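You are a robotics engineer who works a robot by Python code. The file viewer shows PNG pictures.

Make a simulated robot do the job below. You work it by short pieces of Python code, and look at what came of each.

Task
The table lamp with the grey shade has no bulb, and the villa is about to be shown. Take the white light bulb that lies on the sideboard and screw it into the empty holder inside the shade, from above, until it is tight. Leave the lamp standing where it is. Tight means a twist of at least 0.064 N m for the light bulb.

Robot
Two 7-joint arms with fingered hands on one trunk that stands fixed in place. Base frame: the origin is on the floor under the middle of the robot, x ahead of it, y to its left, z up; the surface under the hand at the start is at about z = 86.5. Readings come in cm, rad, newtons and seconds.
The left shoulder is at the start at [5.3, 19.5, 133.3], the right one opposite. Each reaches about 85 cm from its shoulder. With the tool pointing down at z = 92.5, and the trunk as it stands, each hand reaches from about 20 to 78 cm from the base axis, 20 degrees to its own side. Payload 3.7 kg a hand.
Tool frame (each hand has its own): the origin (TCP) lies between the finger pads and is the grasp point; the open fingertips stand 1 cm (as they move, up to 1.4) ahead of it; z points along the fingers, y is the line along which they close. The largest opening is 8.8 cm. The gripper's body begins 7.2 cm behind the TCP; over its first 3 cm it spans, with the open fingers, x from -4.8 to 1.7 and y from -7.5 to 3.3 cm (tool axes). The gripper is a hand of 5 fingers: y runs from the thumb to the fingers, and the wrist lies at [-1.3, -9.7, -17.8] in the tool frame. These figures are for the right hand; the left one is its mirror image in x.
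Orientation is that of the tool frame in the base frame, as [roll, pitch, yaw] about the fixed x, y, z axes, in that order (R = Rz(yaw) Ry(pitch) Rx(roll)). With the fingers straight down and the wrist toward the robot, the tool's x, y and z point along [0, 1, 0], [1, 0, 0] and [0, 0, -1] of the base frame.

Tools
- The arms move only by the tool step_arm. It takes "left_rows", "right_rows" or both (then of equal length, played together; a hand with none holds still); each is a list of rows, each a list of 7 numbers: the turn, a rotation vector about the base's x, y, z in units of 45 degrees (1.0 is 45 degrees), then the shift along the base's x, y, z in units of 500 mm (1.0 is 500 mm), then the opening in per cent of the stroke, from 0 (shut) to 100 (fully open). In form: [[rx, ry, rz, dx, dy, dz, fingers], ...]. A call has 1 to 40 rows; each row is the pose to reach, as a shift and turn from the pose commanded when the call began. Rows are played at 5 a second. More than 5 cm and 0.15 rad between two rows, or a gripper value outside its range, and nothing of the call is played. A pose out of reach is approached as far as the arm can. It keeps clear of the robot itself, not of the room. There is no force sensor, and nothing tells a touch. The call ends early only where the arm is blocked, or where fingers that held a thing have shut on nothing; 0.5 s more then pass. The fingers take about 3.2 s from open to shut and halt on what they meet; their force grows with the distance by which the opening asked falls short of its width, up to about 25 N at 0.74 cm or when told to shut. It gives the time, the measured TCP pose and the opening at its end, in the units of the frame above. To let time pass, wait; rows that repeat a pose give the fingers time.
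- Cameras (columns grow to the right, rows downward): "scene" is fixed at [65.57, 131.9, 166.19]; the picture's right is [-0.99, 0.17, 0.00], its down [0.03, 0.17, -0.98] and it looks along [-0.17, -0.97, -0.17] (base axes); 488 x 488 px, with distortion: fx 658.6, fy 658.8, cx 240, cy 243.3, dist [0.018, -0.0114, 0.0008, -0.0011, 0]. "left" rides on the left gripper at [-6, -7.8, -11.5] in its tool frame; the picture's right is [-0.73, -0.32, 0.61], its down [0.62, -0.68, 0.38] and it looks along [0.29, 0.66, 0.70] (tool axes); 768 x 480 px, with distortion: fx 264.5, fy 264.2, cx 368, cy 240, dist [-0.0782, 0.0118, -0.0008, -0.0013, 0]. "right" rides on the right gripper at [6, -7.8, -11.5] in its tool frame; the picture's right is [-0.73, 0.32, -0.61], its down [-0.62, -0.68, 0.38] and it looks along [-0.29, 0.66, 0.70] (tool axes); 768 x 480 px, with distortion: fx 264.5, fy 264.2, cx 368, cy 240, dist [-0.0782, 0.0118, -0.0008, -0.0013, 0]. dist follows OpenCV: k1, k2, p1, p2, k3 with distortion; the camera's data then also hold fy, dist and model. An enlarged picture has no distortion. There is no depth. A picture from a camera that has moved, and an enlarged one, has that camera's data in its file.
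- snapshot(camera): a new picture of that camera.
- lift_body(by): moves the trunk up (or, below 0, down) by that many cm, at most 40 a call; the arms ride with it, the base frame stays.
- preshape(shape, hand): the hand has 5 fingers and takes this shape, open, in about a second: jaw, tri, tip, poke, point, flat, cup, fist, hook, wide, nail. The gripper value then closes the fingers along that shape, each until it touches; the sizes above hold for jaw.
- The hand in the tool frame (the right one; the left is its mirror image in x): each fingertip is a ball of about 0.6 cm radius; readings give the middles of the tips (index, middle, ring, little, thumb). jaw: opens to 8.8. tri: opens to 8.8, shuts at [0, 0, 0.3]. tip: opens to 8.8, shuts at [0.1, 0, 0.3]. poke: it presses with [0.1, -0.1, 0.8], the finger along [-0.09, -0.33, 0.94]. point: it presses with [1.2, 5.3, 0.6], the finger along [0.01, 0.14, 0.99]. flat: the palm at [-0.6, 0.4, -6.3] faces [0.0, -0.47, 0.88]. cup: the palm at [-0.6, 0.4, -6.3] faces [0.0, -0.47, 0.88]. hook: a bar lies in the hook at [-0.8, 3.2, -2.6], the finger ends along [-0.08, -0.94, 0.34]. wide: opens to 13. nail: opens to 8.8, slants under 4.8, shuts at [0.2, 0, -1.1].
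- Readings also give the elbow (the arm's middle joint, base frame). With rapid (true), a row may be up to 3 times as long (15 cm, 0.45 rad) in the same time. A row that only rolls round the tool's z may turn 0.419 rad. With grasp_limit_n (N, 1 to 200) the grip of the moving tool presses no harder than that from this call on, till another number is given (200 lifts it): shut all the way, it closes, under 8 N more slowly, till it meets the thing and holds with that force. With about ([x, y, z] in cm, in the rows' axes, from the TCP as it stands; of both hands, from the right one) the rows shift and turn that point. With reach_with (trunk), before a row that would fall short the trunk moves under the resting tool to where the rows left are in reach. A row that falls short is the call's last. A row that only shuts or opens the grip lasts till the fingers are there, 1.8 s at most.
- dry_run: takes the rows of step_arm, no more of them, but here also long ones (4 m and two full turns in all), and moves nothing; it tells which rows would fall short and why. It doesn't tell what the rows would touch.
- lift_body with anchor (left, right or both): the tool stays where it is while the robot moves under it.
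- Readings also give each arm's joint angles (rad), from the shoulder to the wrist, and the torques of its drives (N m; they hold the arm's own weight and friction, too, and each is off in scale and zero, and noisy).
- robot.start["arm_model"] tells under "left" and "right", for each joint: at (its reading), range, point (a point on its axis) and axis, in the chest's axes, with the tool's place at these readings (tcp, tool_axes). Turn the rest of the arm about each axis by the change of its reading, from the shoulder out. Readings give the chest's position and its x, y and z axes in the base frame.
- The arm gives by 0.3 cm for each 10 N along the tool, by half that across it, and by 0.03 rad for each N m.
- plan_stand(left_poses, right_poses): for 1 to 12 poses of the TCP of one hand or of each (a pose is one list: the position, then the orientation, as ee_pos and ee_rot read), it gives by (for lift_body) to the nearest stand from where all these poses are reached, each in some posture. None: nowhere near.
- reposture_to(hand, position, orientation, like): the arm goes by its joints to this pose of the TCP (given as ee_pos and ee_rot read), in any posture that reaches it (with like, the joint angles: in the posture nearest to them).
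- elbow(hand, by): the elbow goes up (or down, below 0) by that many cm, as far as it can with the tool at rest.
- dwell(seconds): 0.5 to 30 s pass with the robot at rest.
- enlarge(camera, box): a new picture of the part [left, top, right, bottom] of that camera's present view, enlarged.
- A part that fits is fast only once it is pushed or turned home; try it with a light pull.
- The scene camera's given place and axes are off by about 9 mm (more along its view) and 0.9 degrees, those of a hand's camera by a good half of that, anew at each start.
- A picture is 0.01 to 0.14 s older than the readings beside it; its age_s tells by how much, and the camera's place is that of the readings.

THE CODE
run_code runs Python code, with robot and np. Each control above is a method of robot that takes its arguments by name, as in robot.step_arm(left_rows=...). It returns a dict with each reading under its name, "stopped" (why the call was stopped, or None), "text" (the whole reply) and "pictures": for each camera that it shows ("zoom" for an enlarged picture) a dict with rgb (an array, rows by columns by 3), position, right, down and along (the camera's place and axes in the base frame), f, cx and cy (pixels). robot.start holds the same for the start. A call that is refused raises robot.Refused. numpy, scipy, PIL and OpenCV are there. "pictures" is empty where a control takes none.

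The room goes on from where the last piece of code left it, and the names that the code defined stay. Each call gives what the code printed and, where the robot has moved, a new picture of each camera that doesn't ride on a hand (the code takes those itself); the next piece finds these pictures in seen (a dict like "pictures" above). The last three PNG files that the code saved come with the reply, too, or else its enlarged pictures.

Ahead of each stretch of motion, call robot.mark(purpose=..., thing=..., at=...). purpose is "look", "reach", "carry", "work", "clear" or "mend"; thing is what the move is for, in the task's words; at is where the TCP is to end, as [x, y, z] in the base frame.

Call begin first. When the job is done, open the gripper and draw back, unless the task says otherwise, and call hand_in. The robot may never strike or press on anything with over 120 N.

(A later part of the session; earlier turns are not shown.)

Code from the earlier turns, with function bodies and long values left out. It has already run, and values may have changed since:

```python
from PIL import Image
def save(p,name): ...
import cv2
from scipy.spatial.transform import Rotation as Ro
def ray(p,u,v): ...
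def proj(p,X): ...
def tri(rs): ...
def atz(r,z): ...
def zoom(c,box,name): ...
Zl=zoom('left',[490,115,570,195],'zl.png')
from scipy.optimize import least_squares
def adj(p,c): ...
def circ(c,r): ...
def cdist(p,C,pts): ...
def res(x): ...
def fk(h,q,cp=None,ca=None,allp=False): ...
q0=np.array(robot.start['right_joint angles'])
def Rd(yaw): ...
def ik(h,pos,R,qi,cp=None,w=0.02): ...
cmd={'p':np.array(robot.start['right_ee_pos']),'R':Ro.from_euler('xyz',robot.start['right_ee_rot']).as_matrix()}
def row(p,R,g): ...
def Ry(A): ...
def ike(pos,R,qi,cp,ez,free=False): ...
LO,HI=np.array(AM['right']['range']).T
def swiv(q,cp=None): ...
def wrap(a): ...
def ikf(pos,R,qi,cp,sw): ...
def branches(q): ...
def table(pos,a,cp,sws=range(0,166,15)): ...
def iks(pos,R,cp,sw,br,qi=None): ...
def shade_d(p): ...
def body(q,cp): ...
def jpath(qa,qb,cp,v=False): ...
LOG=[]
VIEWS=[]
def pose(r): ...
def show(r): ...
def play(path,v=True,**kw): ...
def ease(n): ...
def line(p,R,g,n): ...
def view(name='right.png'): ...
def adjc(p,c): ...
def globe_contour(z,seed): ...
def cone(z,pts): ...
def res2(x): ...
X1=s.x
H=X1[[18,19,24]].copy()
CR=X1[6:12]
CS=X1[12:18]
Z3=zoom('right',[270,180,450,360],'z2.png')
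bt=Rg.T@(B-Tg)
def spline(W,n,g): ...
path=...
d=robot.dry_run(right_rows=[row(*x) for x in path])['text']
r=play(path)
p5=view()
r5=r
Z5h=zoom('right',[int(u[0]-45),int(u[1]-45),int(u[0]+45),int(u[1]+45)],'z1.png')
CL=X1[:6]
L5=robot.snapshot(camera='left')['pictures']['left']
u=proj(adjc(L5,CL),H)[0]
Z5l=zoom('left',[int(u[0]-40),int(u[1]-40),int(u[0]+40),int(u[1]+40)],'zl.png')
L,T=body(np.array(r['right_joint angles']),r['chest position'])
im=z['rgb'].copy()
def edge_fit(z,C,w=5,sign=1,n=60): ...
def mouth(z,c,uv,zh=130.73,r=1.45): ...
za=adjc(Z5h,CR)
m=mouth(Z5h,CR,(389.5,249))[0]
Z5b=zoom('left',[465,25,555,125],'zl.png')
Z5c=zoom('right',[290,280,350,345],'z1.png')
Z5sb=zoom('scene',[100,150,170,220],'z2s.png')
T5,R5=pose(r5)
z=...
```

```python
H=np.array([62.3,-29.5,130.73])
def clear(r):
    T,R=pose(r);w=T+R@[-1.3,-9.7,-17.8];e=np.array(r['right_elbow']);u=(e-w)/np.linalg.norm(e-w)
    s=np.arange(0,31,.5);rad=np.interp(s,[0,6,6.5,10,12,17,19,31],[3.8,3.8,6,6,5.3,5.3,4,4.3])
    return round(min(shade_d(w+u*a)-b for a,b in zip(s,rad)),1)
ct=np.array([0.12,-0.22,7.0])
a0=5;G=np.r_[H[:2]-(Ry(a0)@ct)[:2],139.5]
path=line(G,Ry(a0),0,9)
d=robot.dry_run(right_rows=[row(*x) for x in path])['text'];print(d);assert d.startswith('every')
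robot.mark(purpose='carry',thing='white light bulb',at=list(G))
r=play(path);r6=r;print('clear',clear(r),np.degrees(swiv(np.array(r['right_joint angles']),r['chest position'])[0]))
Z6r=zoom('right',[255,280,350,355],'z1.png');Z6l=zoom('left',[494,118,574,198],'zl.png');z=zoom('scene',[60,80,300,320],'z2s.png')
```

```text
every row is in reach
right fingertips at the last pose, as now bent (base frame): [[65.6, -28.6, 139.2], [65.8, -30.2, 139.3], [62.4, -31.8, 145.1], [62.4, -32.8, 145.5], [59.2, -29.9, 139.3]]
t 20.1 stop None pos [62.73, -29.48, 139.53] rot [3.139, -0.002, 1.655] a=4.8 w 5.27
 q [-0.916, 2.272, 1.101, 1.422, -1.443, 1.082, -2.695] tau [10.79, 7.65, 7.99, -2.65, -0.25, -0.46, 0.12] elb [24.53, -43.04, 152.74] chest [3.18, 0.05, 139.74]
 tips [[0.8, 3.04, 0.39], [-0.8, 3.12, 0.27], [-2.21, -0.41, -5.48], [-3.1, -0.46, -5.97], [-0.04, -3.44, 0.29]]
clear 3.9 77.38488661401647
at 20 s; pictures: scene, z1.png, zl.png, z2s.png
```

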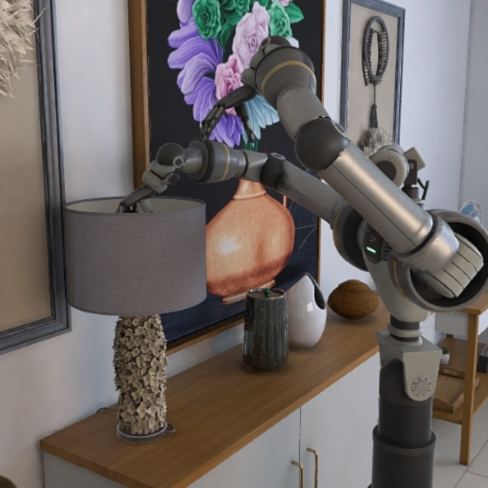

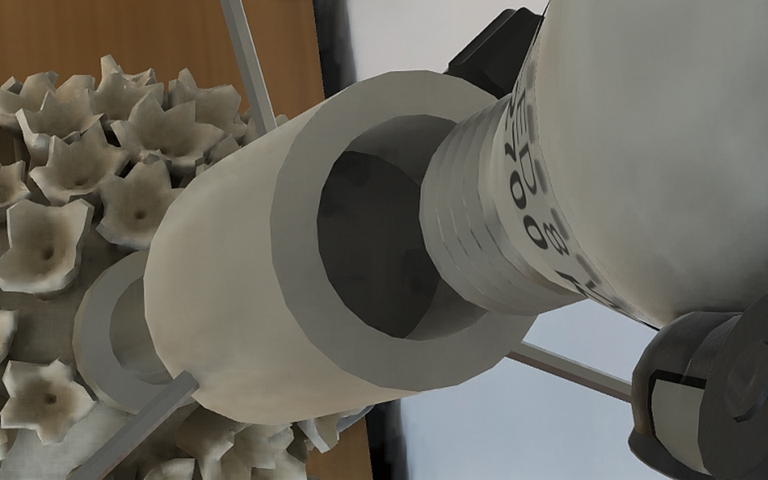

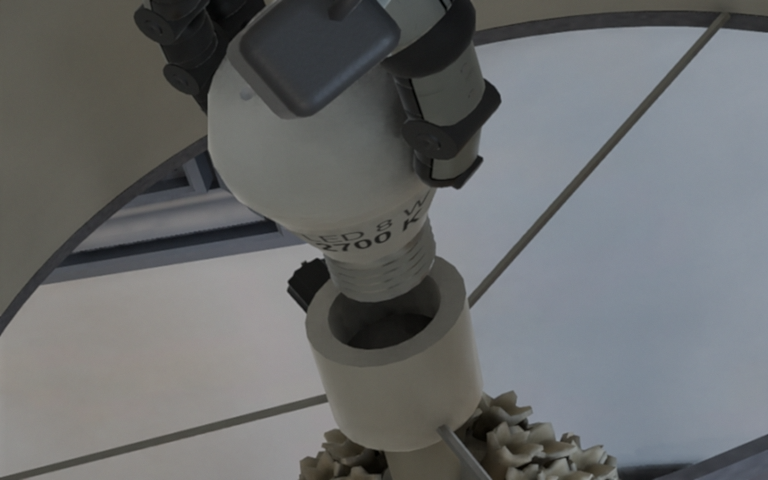

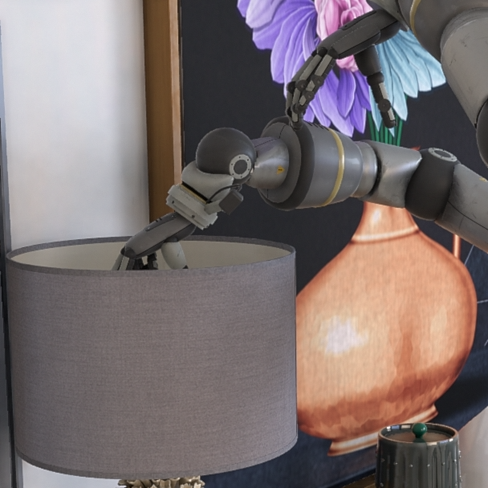

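```python
za=adjc(Z6r,CR);zl=adjc(Z6l,CL)
mi=np.array([(317,232),(324,185),(345,150),(385,121),(420,114),(450,120),(328,280),(361,322),(402,338),(440,338),(473,323)],float)
mo=np.array([(271,232),(280,170),(305,120),(355,82),(410,70),(284,302),(330,362),(392,389),(450,386),(500,361)],float)
def fitc(z,pts,x0,fix):
    free=[i for i in range(4) if i not in fix];x0=np.array(x0,float)
    def f(v):
        x=x0.copy();x[free]=v;return cdist(z,circ(x[:3],x[3]),pts)
    s=least_squares(f,x0[free]);x=x0.copy();x[free]=s.x;return x,round(np.abs(s.fun).max(),1)
print('mouth z fixed',fitc(za,mi,[62.3,-29.5,130.73,1.43],[2]),fitc(za,mo,[62.3,-29.5,130.73,2],[2]))
print('mouth r fixed',fitc(za,mi,[62.3,-29.5,130.73,1.436],[3]))
lo=np.array([(306,325),(311,345),(330,360),(360,366),(400,360),(440,338),(462,308),(463,283),(450,264),(315,295)],float)
print('left mouth',fitc(zl,lo,[62.3,-29.5,130.73,2],[2]))
T6,R6=pose(r6);zc=(T6+R6@bt)[2];print('globe',T6+R6@bt)
neck=np.array([(506,106),(488,142),(478,182),(482,212),(496,245),(520,270),(550,286),(575,293)],float)
low=np.array([(447,136),(430,162),(420,190),(419,215),(426,250),(442,279),(470,302),(496,313)],float)
print('neck',fitc(za,neck,[62.3,-29.5,zc-5.45,1.32],[2]),'low',fitc(za,low,[62.3,-29.5,zc-7.2,1.28],[2]))
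lowl=np.array([(335,286),(345,296),(362,302),(385,301),(410,291),(427,276),(434,262)],float)
print('left low',fitc(zl,lowl,[62.3,-29.5,zc-7.2,1.28],[2]),fitc(zl,lowl,[62.3,-29.5,zc-7.2,1.28],[2,3]))
```

```text
mouth z fixed (array([ 62.452, -29.381, 130.73 ,   1.431]), np.float64(1.4)) (array([ 62.457, -29.376, 130.73 ,   2.038]), np.float64(2.1))
mouth r fixed (array([ 62.48 , -29.4  , 130.663,   1.436]), np.float64(1.4))
left mouth (array([ 62.357, -29.591, 130.73 ,   2.034]), np.float64(0.9))
globe [ 62.584 -29.373 139.72 ]
neck (array([ 62.437, -29.615, 134.27 ,   1.185]), np.float64(2.6)) low (array([ 62.531, -29.717, 132.52 ,   1.216]), np.float64(0.8))
left low (array([ 62.346, -29.895, 132.52 ,   1.26 ]), np.float64(0.4)) (array([ 62.37 , -29.912, 132.52 ,   1.28 ]), np.float64(0.7))
at 20 s; pictures: none, as the robot has not moved
```

```python
Z6=zoom('right',[270,180,450,360],'z2.png')
cams=[]
for v in VIEWS+[dict(pose=pose(r6),pic=Z6)]:
    T,R=v['pose'];p=v['pic'];cams.append(np.r_[R.T@(p['position']-T),R.T@p['right'],R.T@p['down'],R.T@p['along']])
cams=np.array(cams);print(cams[:,:6]);cm=cams.mean(0)
def at_pose(z,T,R):
    q=dict(z);q['position']=T+R@cm[:3];q['right']=R@cm[3:6];q['down']=R@cm[6:9];q['along']=R@cm[9:12];return adjc(q,CR)
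Image.fromarray(np.vstack([cv2.resize(z['rgb'][130:420,220:600],None,fx=2,fy=2) for z in (Z3,Z6)])).save('cmp.png')
zt=at_pose(Z6r,np.zeros(3),Ry(0))
for dz in [-0.3,0,0.3]:
    print(dz,'low',fitc(zt,low,[0,0,-7.0+dz,1.26],[2]),fitc(zt,low,[0,0,-7.0+dz,1.26],[2,3]),'neck',fitc(zt,neck[1:-1],[0,0,-5.25+dz,1.32],[2,3]))
print('mouth',fitc(zt,mi,[0,0,-8.8,1.432],[2]),cmd['p'])
gp=np.array([(330,204),(367,173),(407,158),(445,153),(490,164),(532,187),(565,230),(345,400)],float)
c=cone(Z3,gp[:-1]);z3=at_pose(Z3,np.zeros(3),Ry(0));o,d=ray(z3,*c[0]);print(c,o+d*2.966/np.sin(c[1]),atz((o,d),0.15))
```

```text
[[  5.78   -7.657 -11.684  -0.726   0.323  -0.607]
 [  5.86   -7.778 -11.743  -0.726   0.324  -0.607]
 [  5.951  -7.722 -11.518  -0.727   0.322  -0.607]
 [  6.067  -7.643 -11.707  -0.726   0.322  -0.608]
 [  6.025  -7.702 -11.627  -0.727   0.323  -0.606]
 [  5.756  -7.754 -11.484  -0.726   0.323  -0.607]
 [  5.8    -7.892 -11.559  -0.725   0.322  -0.608]]
-0.3 low (array([ 0.047, -0.244, -7.3  ,  1.239]), np.float64(0.8)) (array([ 0.067, -0.261, -7.3  ,  1.26 ]), np.float64(1.0)) neck (array([ 0.092, -0.211, -5.55 ,  1.32 ]), np.float64(4.5))
0 low (array([-0.083, -0.135, -7.   ,  1.219]), np.float64(0.8)) (array([-0.044, -0.168, -7.   ,  1.26 ]), np.float64(1.2)) neck (array([-0.029, -0.105, -5.25 ,  1.32 ]), np.float64(4.8))
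0.3 low (array([-0.213, -0.025, -6.7  ,  1.199]), np.float64(0.8)) (array([-0.155, -0.074, -6.7  ,  1.26 ]), np.float64(1.9)) neck (array([-0.151,  0.001, -4.95 ,  1.32 ]), np.float64(5.2))
mouth (array([-0.14 ,  0.204, -8.8  ,  1.434]), np.float64(1.4)) [ 62.53 -29.6  139.5 ]
(array([438.442, 294.286]), np.float64(0.20240672974127893), np.float64(0.0009802128154765188)) [-0.372  0.138  0.503] [-0.124 -0.071  0.15 ]
at 20 s; pictures: z2.png, cmp.png
```

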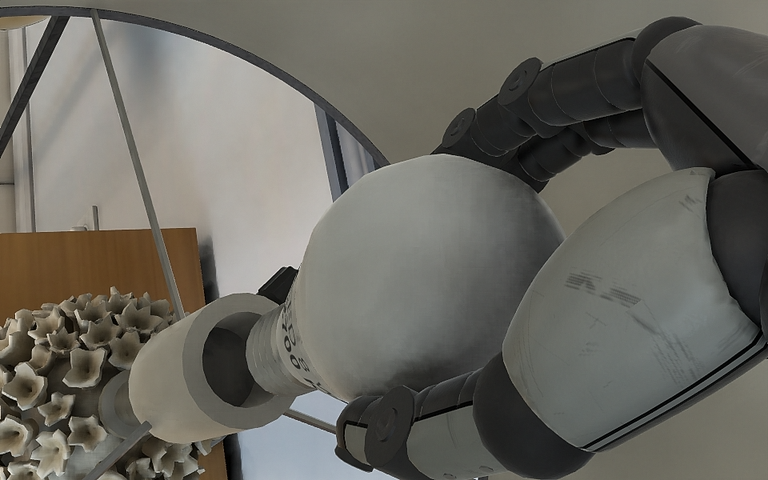

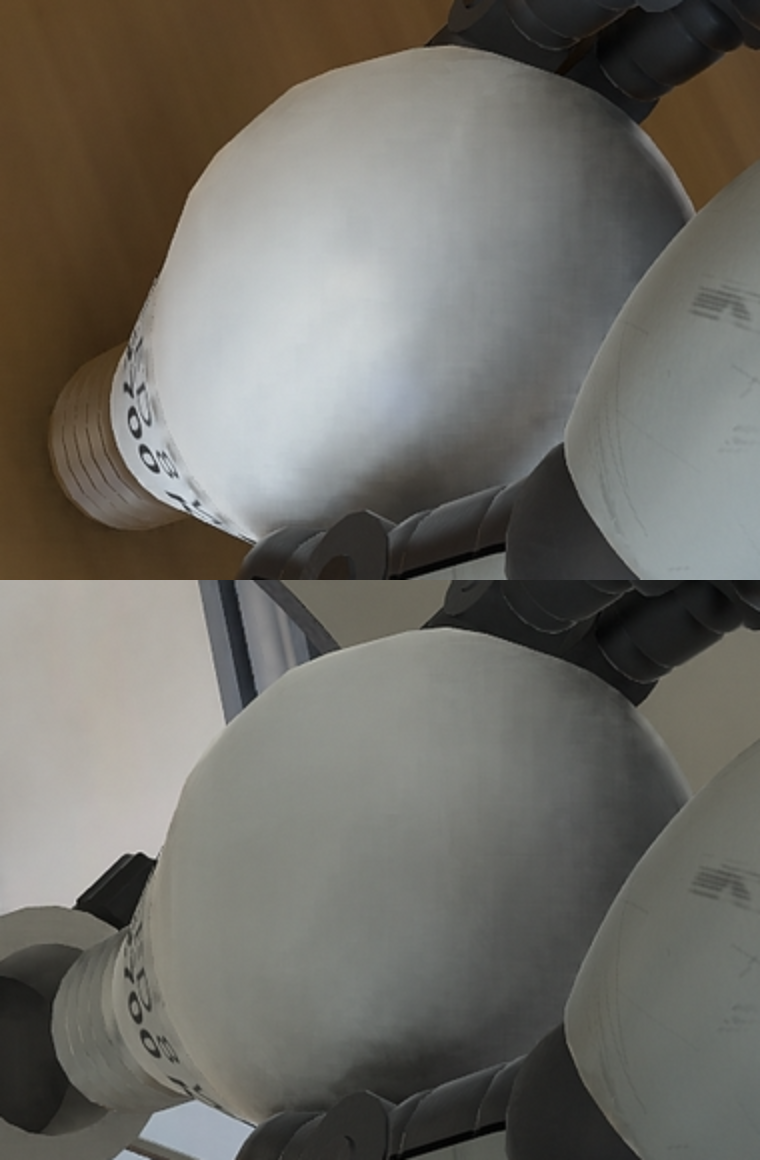

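```python
H=np.array([62.37,-29.41,130.73]);ct=np.array([-0.12,-0.09,7.0])
G=np.r_[H[:2]-(Ry(a0)@ct)[:2],138.0];print(G)
robot.mark(purpose='carry',thing='white light bulb',at=[G[0],G[1],136.7])
r=play([(np.r_[G[:2],139.1],Ry(a0),0),(np.r_[G[:2],138.5],Ry(a0),0),(G,Ry(a0),0)]);print('clear',clear(r))
Z7r=zoom('right',[255,280,350,355],'z1.png');Z7l=zoom('left',[494,118,574,198],'zl.png')
```

```text
[ 62.449 -29.283 138.   ]
t 21.1 stop None pos [62.53, -29.35, 138.08] rot [3.139, -0.002, 1.653] a=4.7 w 5.26
 q [-0.927, 2.265, 1.082, 1.452, -1.463, 1.054, -2.669] tau [10.83, 8.85, 8.45, -2.58, -0.23, -0.5, 0.1] elb [24.43, -43.27, 152.44] chest [3.17, 0.06, 139.74]
 tips [[0.8, 3.04, 0.39], [-0.81, 3.05, 0.47], [-2.21, -0.41, -5.48], [-3.1, -0.46, -5.97], [0.16, -3.4, 0.26]]
clear 2.8
at 21 s; pictures: scene, z1.png, zl.png
```

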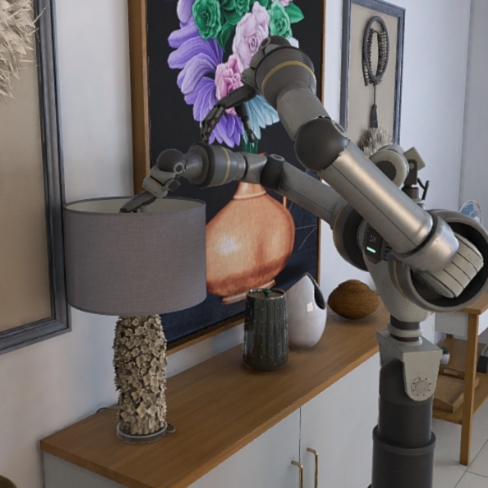

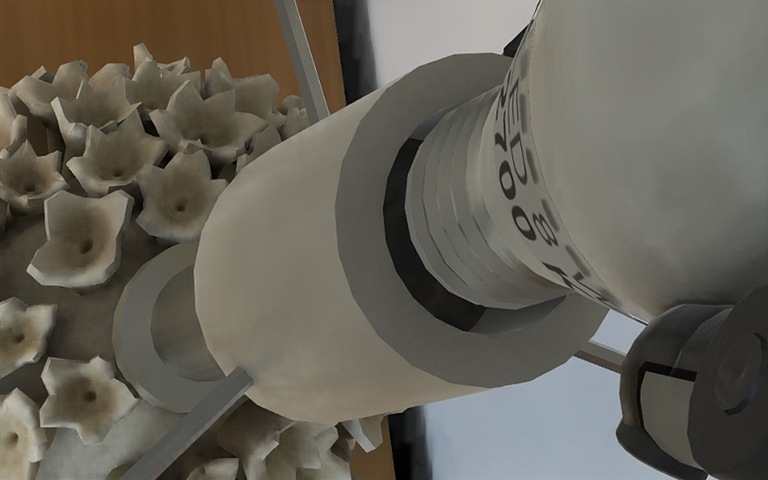

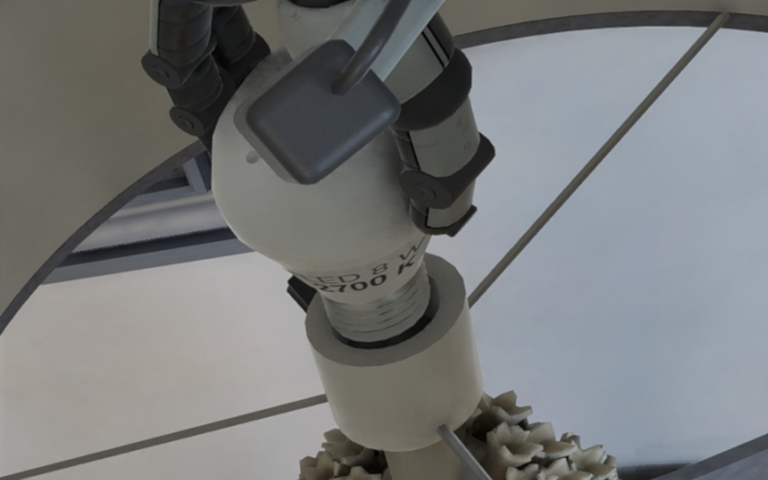

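```python
G=np.r_[G[:2]+[-0.03,0.02],136.8]
r=play(line(G,Ry(a0),0,5));print('clear',clear(r))
Z8r=zoom('right',[255,280,350,355],'z1.png');Z8l=zoom('left',[494,118,574,198],'zl.png');Z8=zoom('right',[270,180,450,360],'z2.png')
print([(z['f'],z['cx'],z['cy']) for z in (Z6r,Z7r,Z8r)])
```

```text
t 22.3 stop None pos [62.36, -29.31, 137.03] rot [3.137, -0.002, 1.655] a=4.8 w 5.0
 q [-0.904, 2.265, 1.016, 1.48, -1.454, 1.002, -2.651] tau [10.47, 8.0, 7.73, -2.72, -0.53, -0.93, 0.17] elb [24.36, -43.47, 153.02] chest [3.17, 0.04, 139.92]
 tips [[0.86, 3.02, 0.37], [-0.8, 3.02, 0.34], [-2.21, -0.41, -5.48], [-3.1, -0.46, -5.97], [0.02, -3.53, 0.12]]
clear 2.2
[(1619.5, 794.5, -246.0), (1619.5, 794.5, -246.0), (1619.5, 794.5, -246.0)]
at 22 s; pictures: scene, z1.png, zl.png, z2.png
```

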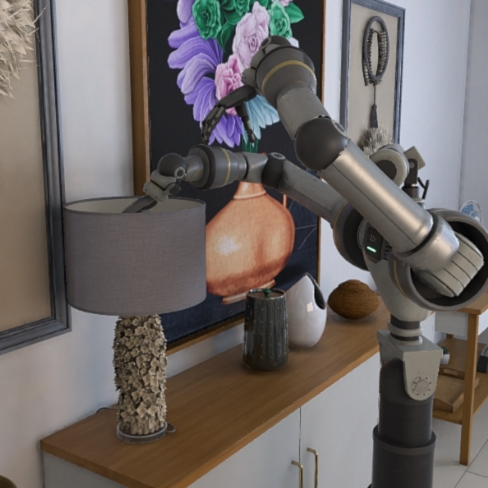

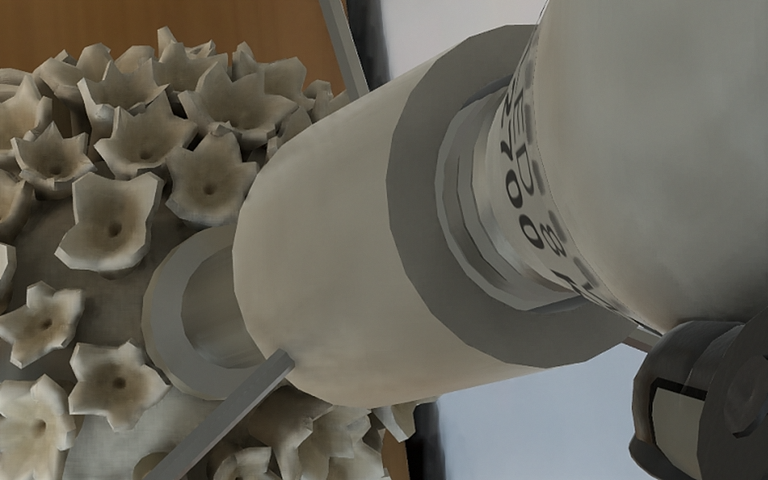

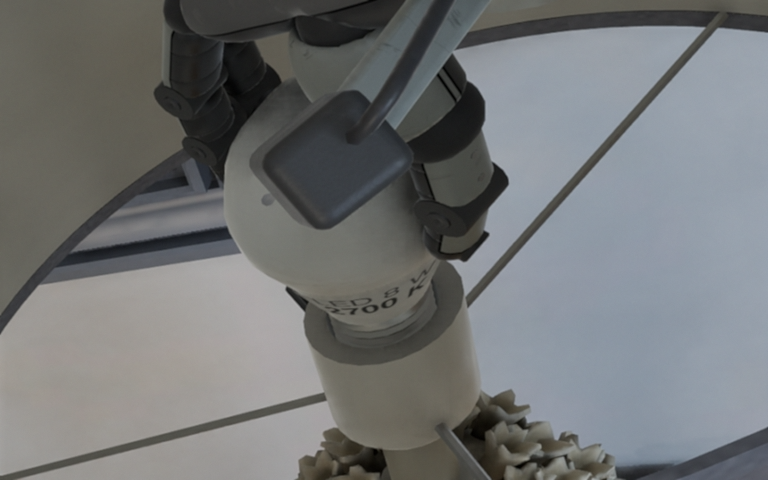

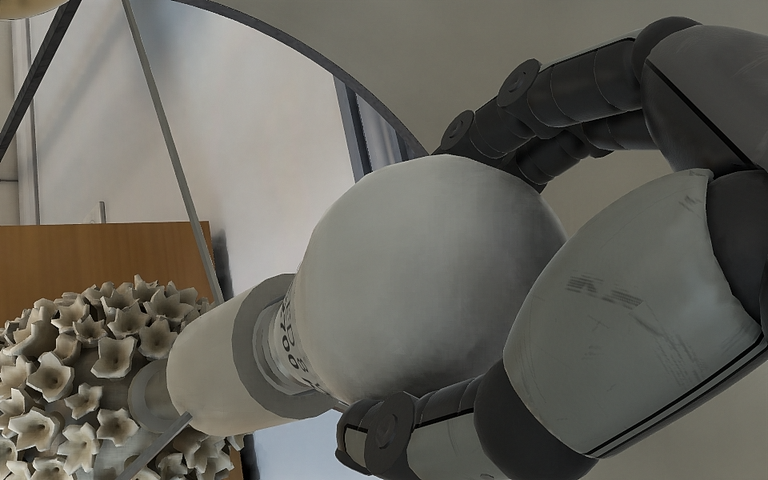

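```python
def Jt(r):
    T,A,pts,ax=fk('right',np.array(r['right_joint angles']),r['chest position'],r['chest axes'],allp=True)
    return np.array([np.r_[np.cross(ax[i],(T-pts[i])/100),ax[i]] for i in range(7)]),A
def taus(n=12):
    rs=[robot.snapshot(camera='right') for _ in range(n)]
    return np.array([x['right_joint torques'] for x in rs]) if 'right_joint torques' in rs[0] else None
t=taus();print(None if t is None else (t.mean(0),t.std(0)))
J,A=Jt(r);print(J)
ref=np.mean([LOG[-2]['right_joint torques'],LOG[-3]['right_joint torques']],0)
dt=(np.array(r['right_joint torques']) if t is None else t.mean(0))-ref;w=1/np.array([.5,.5,.4,.2,.05,.05,.03])
print(dt,-np.linalg.lstsq(J[:,:3]*w[:,None],dt*w,rcond=None)[0])
print([l for l in r['text'].split('\n') if 'allow' in l])
```

```text
None
[[ 0.029  0.     0.573  0.    -1.     0.   ]
 [ 0.077  0.434  0.06  -0.614  0.     0.789]
 [ 0.061  0.24   0.391  0.505 -0.768  0.393]
 [-0.184  0.317 -0.157 -0.202  0.337  0.92 ]
 [-0.084  0.158 -0.027  0.881  0.472  0.021]
 [-0.145 -0.107 -0.091 -0.448  0.848 -0.283]
 [ 0.008  0.03   0.008  0.602  0.052 -0.797]]
[-0.34  -0.25  -0.49  -0.105 -0.29  -0.45   0.06 ] [-3.926 -0.226  1.566]
["right joints allow a turn about the tool's z of: [1.396, -0.175]"]
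at 22 s; pictures: none, as the robot has not moved
```

```python
H=np.array([62.23,-29.36,130.73]);bt=np.array([-0.07,-0.13,-0.17])
def trap(n,ramp=2):
    v=np.minimum(1,np.minimum(np.arange(n)+.5,n-np.arange(n)-.5)/ramp);return np.cumsum(v)/v.sum()
path=[]
for s_ in trap(13):
    a=5-85*s_;path.append((np.r_[H[:2]-(Ry(a)@bt)[:2],136.8-0.09*s_],Ry(a),0))
d=robot.dry_run(right_rows=[row(*x) for x in path])['text'];print(d);assert d.startswith('every')
robot.mark(purpose='work',thing='white light bulb',at=list(path[-1][0]))
r=play(path);print('clear',clear(r));r9=r
Z9r=zoom('right',[255,280,350,355],'z1.png');Z9l=zoom('left',[494,118,574,198],'zl.png');Z9=zoom('right',[270,180,450,360],'z2.png')
```

```text
every row is in reach
right fingertips at the last pose, as now bent (base frame): [[63.7, -32.3, 136.4], [62.1, -32.6, 136.4], [60.3, -29.5, 142.3], [59.3, -29.5, 142.7], [61.8, -26.1, 136.6]]
t 25.4 stop None pos [62.28, -29.47, 136.81] rot [3.14, -0.006, 0.178] a=-79.8 w 5.06
 q [-1.157, 2.564, 1.316, 1.213, -1.864, 1.899, -1.274] tau [13.16, 1.81, 6.14, -2.29, -0.92, 0.73, 0.13] elb [32.72, -35.35, 150.76] chest [3.14, 0.06, 139.66]
 tips [[0.68, 3.01, 0.33], [-0.76, 3.04, 0.26], [-2.21, -0.41, -5.48], [-3.1, -0.46, -5.97], [-0.04, -3.39, 0.17]]
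clear 1.0
at 25 s; pictures: scene, z1.png, zl.png, z2.png
```

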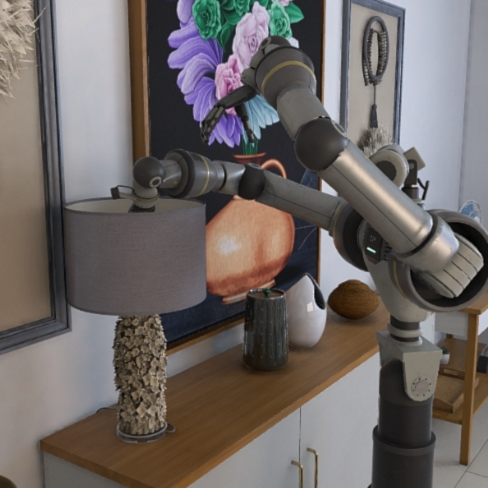

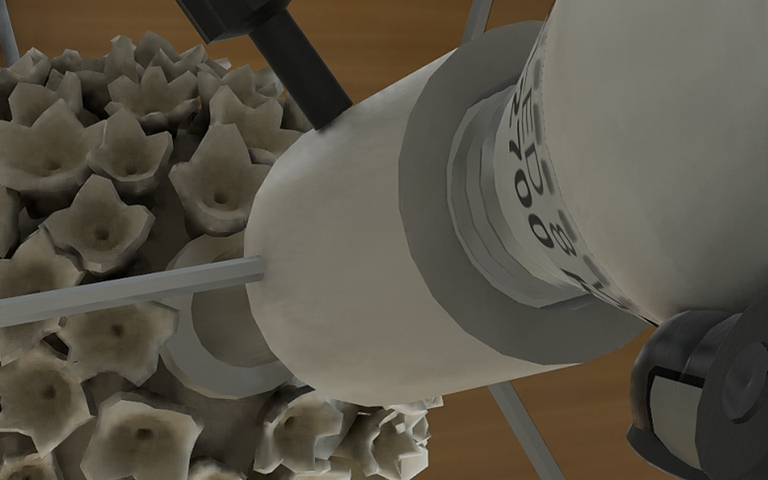

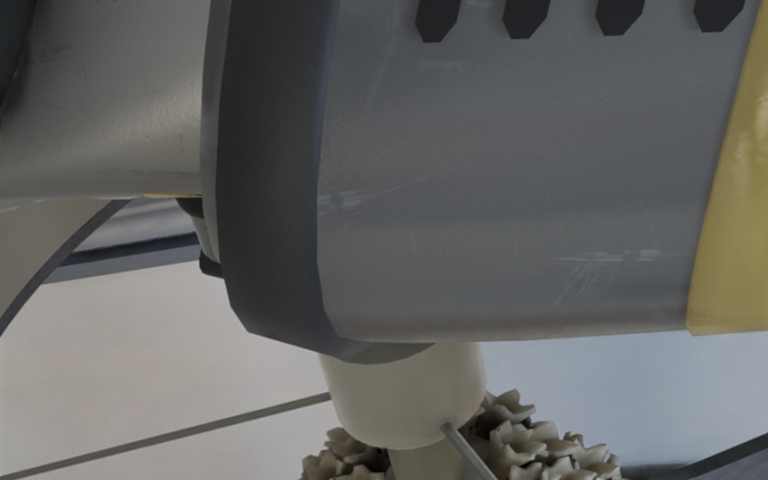

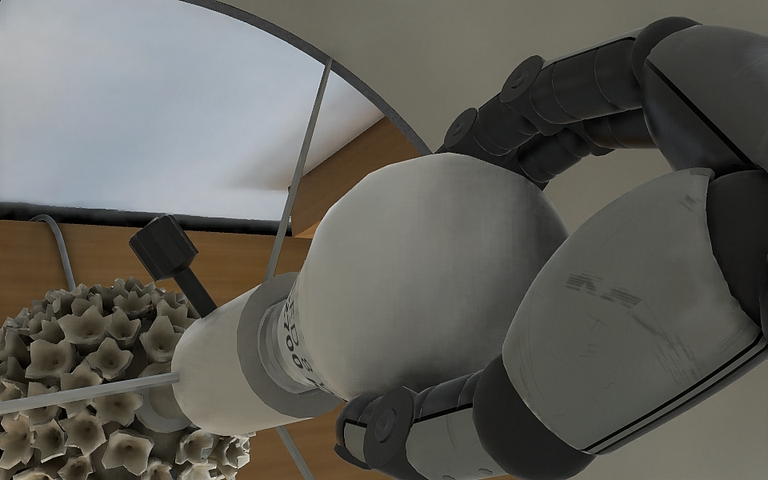

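```python
bt2=np.array([-0.03,-0.12,-0.05]);wv=np.array([-1.3,-9.7,-17.8])
T,A,pts,ax=fk('right',q0,allp=True);wv=A.T@(pts[5]-T);print(wv)
v=Ry(0)@(wv-bt2);v/=np.linalg.norm(v);k=np.cross(v,[0,0,1]);TILT=k/np.linalg.norm(k)*np.arccos(v[2]);print(np.degrees(TILT))
def Rt(a,f=1): return Ro.from_euler('z',a,degrees=True).as_matrix()@Ro.from_rotvec(TILT*f).as_matrix()@Ry(0)
def PS(a,zc,g,f=1):
    R=Rt(a,f);return (np.r_[H[:2],zc]-R@bt2,R,g)
zc=136.71+0.17
seq=[-60,-40,-20,0,10,20,30,40,10,-20,-60,-100,-140,-170,-190,-210,-230,-250,-270,-290,-310]
rows=[row(*PS(a,zc,85,min(1,(i+1)/3))) for i,a in enumerate(seq)]
print(dict(enumerate(seq,1)));print(robot.dry_run(right_rows=rows)['text'])
q=np.array(r['right_joint angles']);cpn=np.array(r['chest position']);print(fk('right',q,cpn,r['chest axes'])[0],fk('right',q,cpn)[0],r['chest axes'])
for i,a in enumerate(seq):
    p,R,_=PS(a,zc,85,min(1,(i+1)/3))
    def f(x):
        T,A=fk('right',x,cpn,r['chest axes']);return np.r_[T-p,20*Ro.from_matrix(A@R.T).as_rotvec(),0.01*(x-q)]
    s=least_squares(f,np.clip(q,LO+1e-4,HI-1e-4),bounds=(LO,HI));q=s.x
    e=fk('right',q,cpn,r['chest axes'],allp=True)[2][3]
    print(a,q,np.round(np.linalg.norm(s.fun[:6]),2),clear({'right_ee_pos':p,'right_ee_rot':Ro.from_matrix(R).as_euler('xyz'),'right_elbow':e}))
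```

```text
[ -1.262  -9.69  -17.79 ]
[-3.643 28.308  0.   ]
{1: -60, 2: -40, 3: -20, 4: 0, 5: 10, 6: 20, 7: 30, 8: 40, 9: 10, 10: -20, 11: -60, 12: -100, 13: -140, 14: -170, 15: -190, 16: -210, 17: -230, 18: -250, 19: -270, 20: -290, 21: -310}
right hand would fall short: row 6, 7, 8, 9, 19, 20, 21 (row 6: joint 1, 2, 7 at its end (1 is at the shoulder); short by 0.2 cm and 0.209 rad; another posture of the arm reaches the last pose; with reach_with the robot looks for a place from which the rows are in reach)
right fingertips at the last pose, as now bent (base frame): [[63.5, -27.0, 135.1], [64.7, -27.9, 135.2], [65.2, -28.7, 142.0], [66.0, -29.2, 142.5], [60.3, -31.6, 138.3]]
[ 62.191 -29.415 136.792] [ 62.191 -29.402 136.636] [[1.0, 0.0, -0.006], [0.0, 1.0, -0.0003], [0.006, 0.0003, 1.0]]
-60 [-1.152  2.478  1.363  1.23  -1.771  1.742 -1.627] 0.0 1.6
-40 [-1.152  2.475  1.361  1.115 -1.606  1.652 -2.059] 0.0 2.0
-20 [-1.152  2.566  1.288  0.885 -1.41   1.658 -2.544] 0.07 2.1
0 [-1.152  2.566  1.288  0.885 -1.371  1.617 -2.886] 0.07 2.1
10 [-1.152  2.54   1.309  0.943 -1.378  1.596 -3.002] 0.69 2.1
20 [-1.152  2.472  1.354  1.107 -1.437  1.561 -3.002] 2.88 2.1
30 [-1.152  2.423  1.379  1.242 -1.489  1.528 -3.002] 5.24 2.1
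40 [-1.152  2.386  1.393  1.36  -1.54   1.497 -3.002] 7.7 2.1
10 [-1.152  2.54   1.309  0.943 -1.378  1.596 -3.002] 0.69 2.1
-20 [-1.152  2.566  1.288  0.885 -1.41   1.658 -2.544] 0.07 2.1
-60 [-1.152  2.566  1.288  0.885 -1.437  1.766 -1.858] 0.07 2.1
-100 [-1.152  2.566  1.288  0.885 -1.387  1.865 -1.156] 0.08 2.1
-140 [-1.152  2.566  1.288  0.885 -1.28   1.91  -0.434] 0.08 2.1
-170 [-1.152  2.566  1.288  0.885 -1.194  1.891  0.111] 0.08 2.1
-190 [-1.152  2.566  1.288  0.885 -1.148  1.856  0.469] 0.07 2.1
-210 [-1.152  2.566  1.288  0.885 -1.118  1.807  0.822] 0.07 2.1
-230 [-1.152  2.566  1.288  0.885 -1.107  1.752  1.169] 0.07 2.1
-250 [-1.152  2.566  1.288  0.885 -1.116  1.697  1.512] 0.07 2.1
-270 [-1.152  2.566  1.288  0.885 -1.143  1.647  1.854] 0.07 2.1
-290 [-1.152  2.566  1.288  0.885 -1.185  1.61   2.196] 0.06 2.1
-310 [-1.152  2.566  1.288  0.885 -1.237  1.588  2.539] 0.06 2.1
at 25 s; pictures: scene
```

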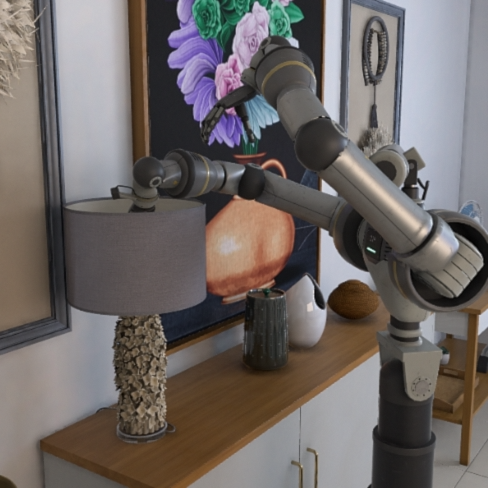

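```python
LEAN=Ro.from_rotvec(np.radians(0.7)*np.array([0.2,-0.98,0])).as_matrix()
def PS(a,zc,g,f=1):
    R=Ro.from_rotvec(f*np.radians(0.7)*np.array([0.2,-0.98,0])).as_matrix()@Rt(a,f);return (np.r_[H[:2],zc]-R@bt2,R,g)
path=[(cmd['p'].copy(),cmd['R'],84)]+[PS(-80+80*s_,zc,84,s_) for s_ in trap(13)]
d=robot.dry_run(right_rows=[row(*x) for x in path])['text'];print(d);assert d.startswith('every')
robot.mark(purpose='work',thing='white light bulb',at=list(path[-1][0]))
r=play(path);print('clear',clear(r),cmd['p']);r10=r
def looks():
    return zoom('left',[494,118,574,198],'zl.png'),zoom('right',[270,180,450,360],'z2.png')
def err(r):
    T,R=pose(r);print('err',T-cmd['p'],np.degrees(Ro.from_matrix(R@cmd['R'].T).as_rotvec()))
err(r);Z10l,Z10=looks();z=zoom('scene',[60,80,300,320],'z2s.png')
print(proj(adjc(Z10,CR),np.r_[H[:2],zc]))
```

```text
every row is in reach
right fingertips at the last pose, as now bent (base frame): [[64.9, -28.7, 135.2], [65.0, -30.2, 135.2], [64.6, -31.1, 142.0], [64.7, -32.1, 142.5], [59.3, -29.3, 138.3]]
t 29.7 stop None pos [62.31, -29.44, 136.83] rot [-2.661, 0.056, 1.59] a=1.1 w 7.24
 q [-1.122, 2.56, 1.223, 0.906, -1.321, 1.578, -2.887] tau [13.0, 4.8, 5.54, -1.46, -0.22, -0.06, 0.12] elb [32.27, -35.5, 151.12] chest [3.11, -0.02, 139.74]
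 tips [[0.74, 4.31, 0.3], [-0.8, 4.18, 0.24], [-2.12, -0.58, -4.76], [-3.14, -0.54, -5.32], [0.03, -4.4, 0.19]]
clear 2.3 [ 62.313 -29.335 136.778]
err [-0.003 -0.105  0.052] [ 0.16  -0.116  0.265]
[[427.141 287.457]]
at 30 s; pictures: scene, zl.png, z2.png, z2s.png
```

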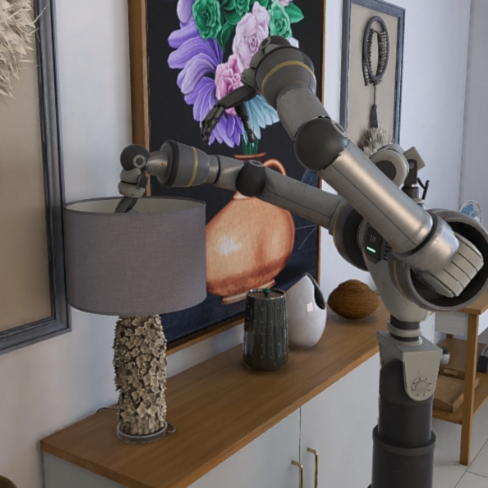

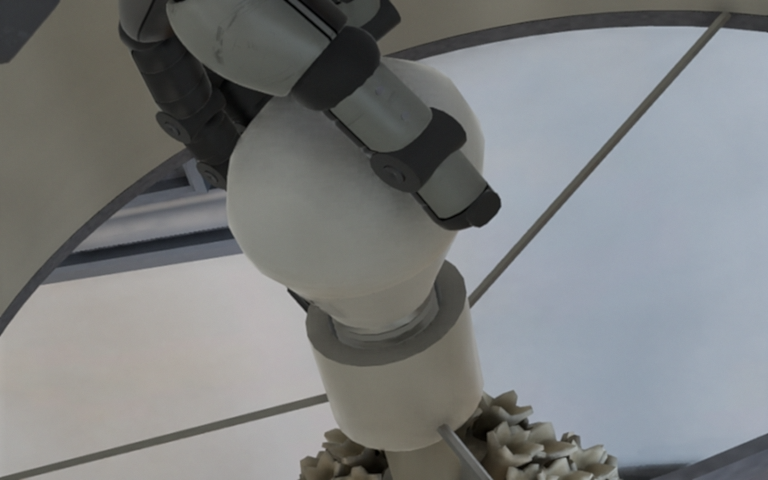

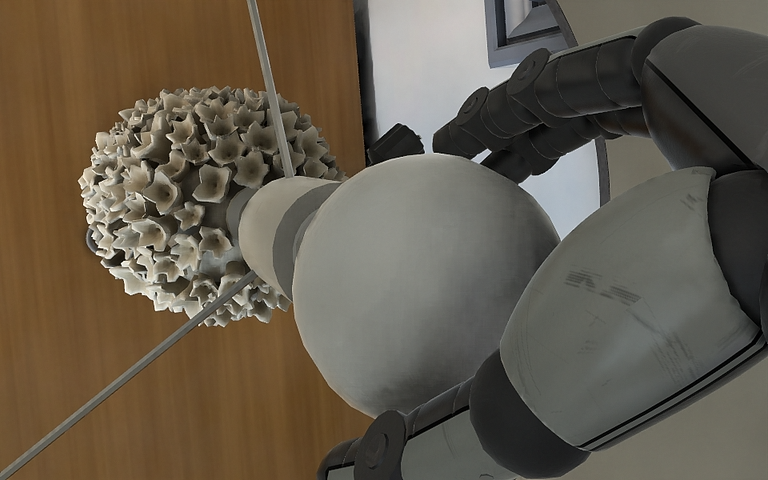

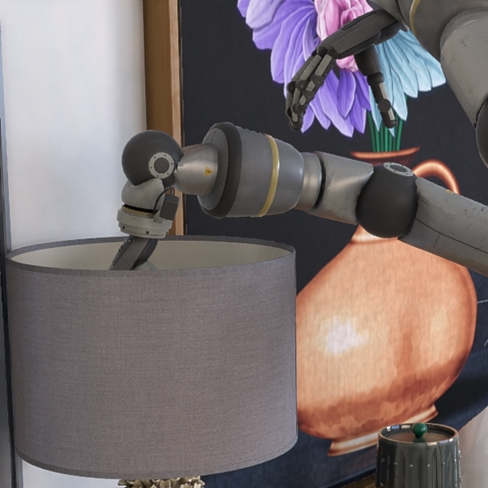

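```python
PITCH=0.363
def stroke(a1,a2,close=False,**kw):
    global zc
    n=int(np.ceil(abs(a2-a1)/8.3))+2
    path=[PS(a1,zc,0)] if close else []
    path+=[PS(a1+(a2-a1)*s_,zc+PITCH*(a2-a1)*s_/360,0) for s_ in trap(n)]
    d=robot.dry_run(right_rows=[row(*x) for x in path])['text'];assert d.startswith('every'),d
    robot.mark(purpose='work',thing='white light bulb',at=list(path[-1][0]))
    r=play(path,**kw);zc+=PITCH*(a2-a1)/360;print('clear',clear(r),'zc',zc);err(r);return r
r=stroke(0,-110,True,grasp_limit_n=5)
Z11l,Z11=looks()
```

```text
t 34.4 stop None pos [62.23, -29.31, 136.6] rot [-2.645, 0.051, -0.334] a=-109.1 w 5.29
 q [-1.147, 2.559, 1.274, 0.909, -1.358, 1.868, -0.963] tau [13.5, 3.3, 5.71, -1.98, -0.32, -0.47, 0.16] elb [32.37, -35.42, 150.7] chest [3.06, 0.02, 139.77]
 tips [[0.72, 3.1, 0.26], [-0.84, 3.13, 0.32], [-2.13, -0.38, -5.39], [-3.08, -0.5, -5.76], [0.06, -3.63, 0.24]]
clear 2.0 zc 136.76908333333333
err [ 0.003  0.135 -0.066] [-0.225  0.108 -0.027]
at 34 s; pictures: scene, zl.png, z2.png
```

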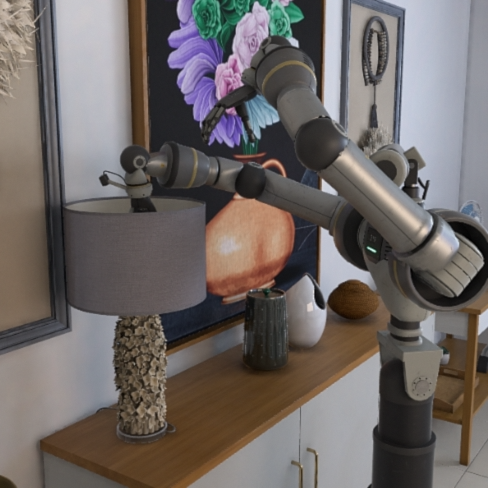

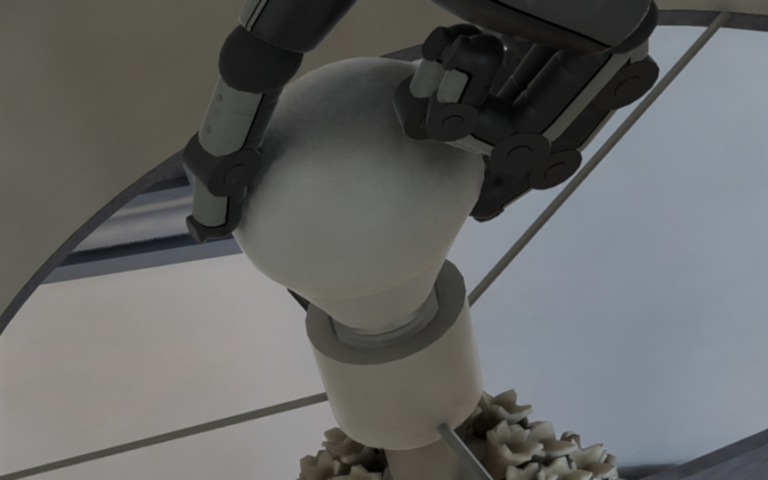

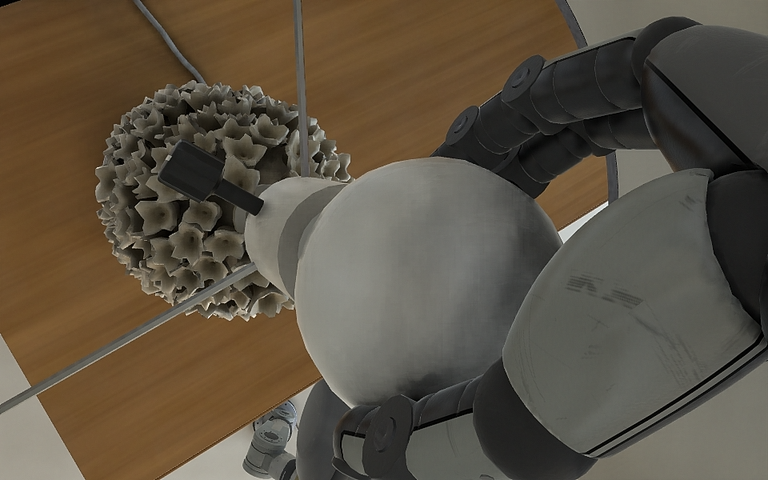

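```python
r=stroke(-110,-225)
Z12l,Z12=looks()
```

```text
t 38.0 stop None pos [62.24, -29.18, 136.62] rot [-2.65, 0.067, -2.345] a=135.6 w 5.32
 q [-1.147, 2.566, 1.265, 0.892, -1.087, 1.749, 1.086] tau [13.25, 2.25, 4.63, -1.62, -0.47, 0.42, 0.1] elb [32.45, -35.04, 150.97] chest [3.24, 0.06, 139.89]
 tips [[0.72, 3.1, 0.26], [-0.79, 3.22, 0.28], [-2.13, -0.38, -5.39], [-3.08, -0.5, -5.76], [-0.14, -3.51, 0.19]]
clear 2.2 zc 136.653125
err [0.084 0.14  0.07 ] [ 0.23   0.574 -0.228]
at 38 s; pictures: scene, zl.png, z2.png
```

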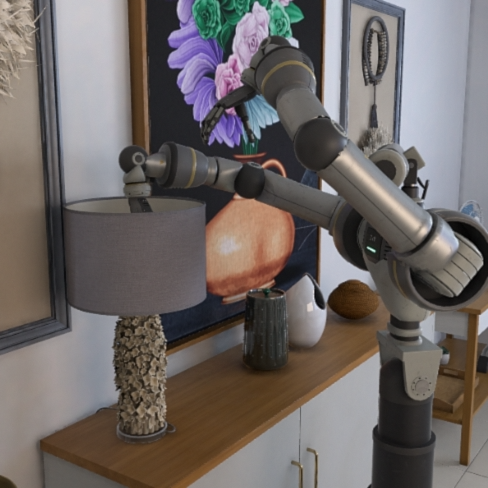

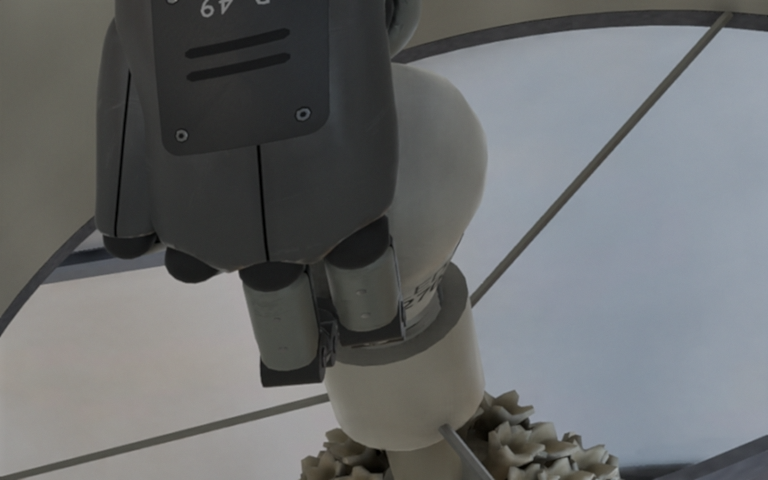

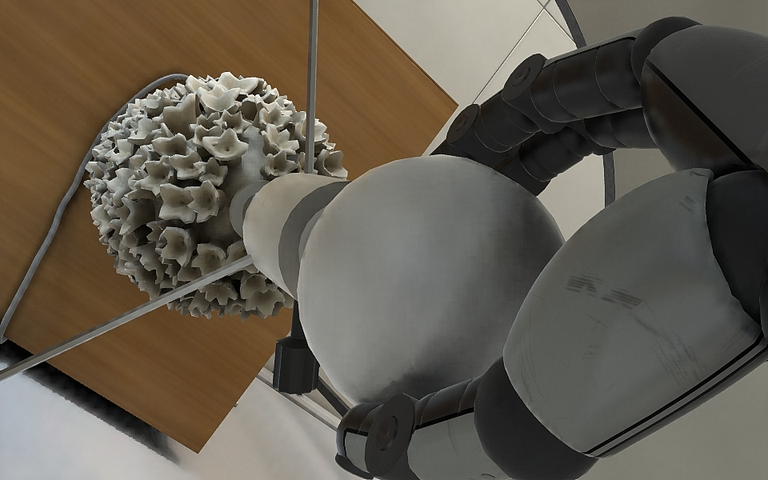

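```python
def back(a1,a2):
    n=int(np.ceil(abs(a2-a1)/8.3))+2
    path=[PS(a1,zc,84)]+[PS(a1+(a2-a1)*s_,zc,84) for s_ in trap(n)]
    d=robot.dry_run(right_rows=[row(*x) for x in path])['text'];assert d.startswith('every'),d
    robot.mark(purpose='work',thing='white light bulb',at=list(path[-1][0]))
    r=play(path);print('clear',clear(r));err(r);return r
r=back(-225,0)
Z13l,Z13=looks()
def crop(z): return cv2.resize(np.clip(z['rgb'][230:400,270:490].astype(float)*2,0,255).astype(np.uint8),None,fx=3,fy=3,interpolation=cv2.INTER_CUBIC)
Image.fromarray(np.vstack([np.hstack([crop(Z8l),crop(Z10l)]),np.hstack([crop(Z11l),crop(Z13l)])])).save('cmp.png')
```

```text
Traceback (most recent call last):
  File "code32", line 8, in <module>
    r=back(-225,0)
  File "code32", line 5, in back
    d=robot.dry_run(right_rows=[row(*x) for x in path])['text'];assert d.startswith('every'),d
                                                                       ~~~~~~~~~~~~^^^^^^^^^
AssertionError: right hand would fall short: row 25, 26, 27, 28, 29, 30, 31 (row 25: joint 1, 2, 7 at its end (1 is at the shoulder); short by 0.2 cm and 1.1 rad; another posture of the arm reaches the last pose; with reach_with the robot looks for a place from which the rows are in reach)
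right fingertips at the last pose, as now bent (base frame): [[65.1, -28.7, 134.8], [65.1, -30.2, 134.9], [64.6, -31.1, 141.7], [64.7, -32.1, 142.2], [59.2, -29.4, 138.1]]
at 38 s; pictures: scene
```

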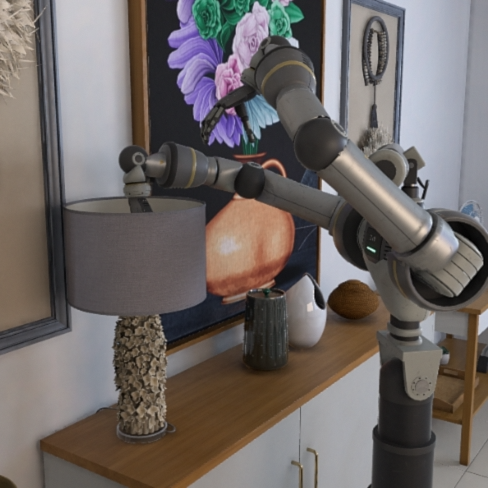

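```python
def rows_of(path):
    out=[];prev=np.zeros(3)
    for x in path:
        w=row(*x);v=np.array(w[:3]);n=np.linalg.norm(v)
        if n>1e-6:
            alt=v*(n-8)/n
            if np.linalg.norm(alt-prev)<np.linalg.norm(v-prev): v=alt
        prev=v;out.append([float(t) for t in v]+w[3:])
    return out
def play(path,purpose,**kw):
    rows=rows_of(path);d=robot.dry_run(right_rows=rows)['text'];assert d.startswith('every'),d
    robot.mark(purpose=purpose,thing='white light bulb',at=[float(t) for t in path[-1][0]])
    r=robot.step_arm(right_rows=rows,**kw);LOG.append(r)
    cmd['p']=np.array(path[-1][0],float);cmd['R']=path[-1][1];show(r);print('clear',clear(r));err(r)
    if r['stopped']: print(r['text'])
    return r
def stroke(a1,a2,close=False,step=8.3,pitch=None,**kw):
    global zc
    pt=PITCH if pitch is None else pitch
    n=int(np.ceil(abs(a2-a1)/step))+2
    path=[PS(a1,zc,0)] if close else []
    path+=[PS(a1+(a2-a1)*s_,zc+pt*(a2-a1)*s_/360,0) for s_ in trap(n)]
    r=play(path,'work',**kw);zc+=pt*(a2-a1)/360;print('zc',zc);return r
def back(a1,a2):
    n=int(np.ceil(abs(a2-a1)/8.3))+2
    return play([PS(a1,zc,84)]+[PS(a1+(a2-a1)*s_,zc,84) for s_ in trap(n)],'work')
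r=back(-225,0)
Z13l,Z13=looks()
def crop(z): return cv2.resize(np.clip(z['rgb'][230:400,270:490].astype(float)*2,0,255).astype(np.uint8),None,fx=3,fy=3,interpolation=cv2.INTER_CUBIC)
Image.fromarray(np.vstack([np.hstack([crop(Z8l),crop(Z10l)]),np.hstack([crop(Z11l),crop(Z13l)])])).save('cmp.png')
```

```text
t 45.5 stop None pos [62.44, -29.38, 136.71] rot [-2.657, 0.058, 1.582] a=0.6 w 7.26
 q [-1.143, 2.562, 1.262, 0.897, -1.353, 1.595, -2.878] tau [13.08, 5.05, 6.08, -1.81, -0.06, -0.16, 0.08] elb [32.4, -35.45, 151.04] chest [3.2, 0.03, 139.88]
 tips [[0.72, 4.31, 0.24], [-0.71, 4.31, 0.36], [-2.07, -0.53, -4.55], [-3.02, -0.66, -5.2], [-0.03, -4.32, 0.17]]
clear 2.2
err [ 0.127 -0.045  0.158] [ 0.042  0.111 -0.206]
at 45 s; pictures: scene, zl.png, z2.png, cmp.png
```

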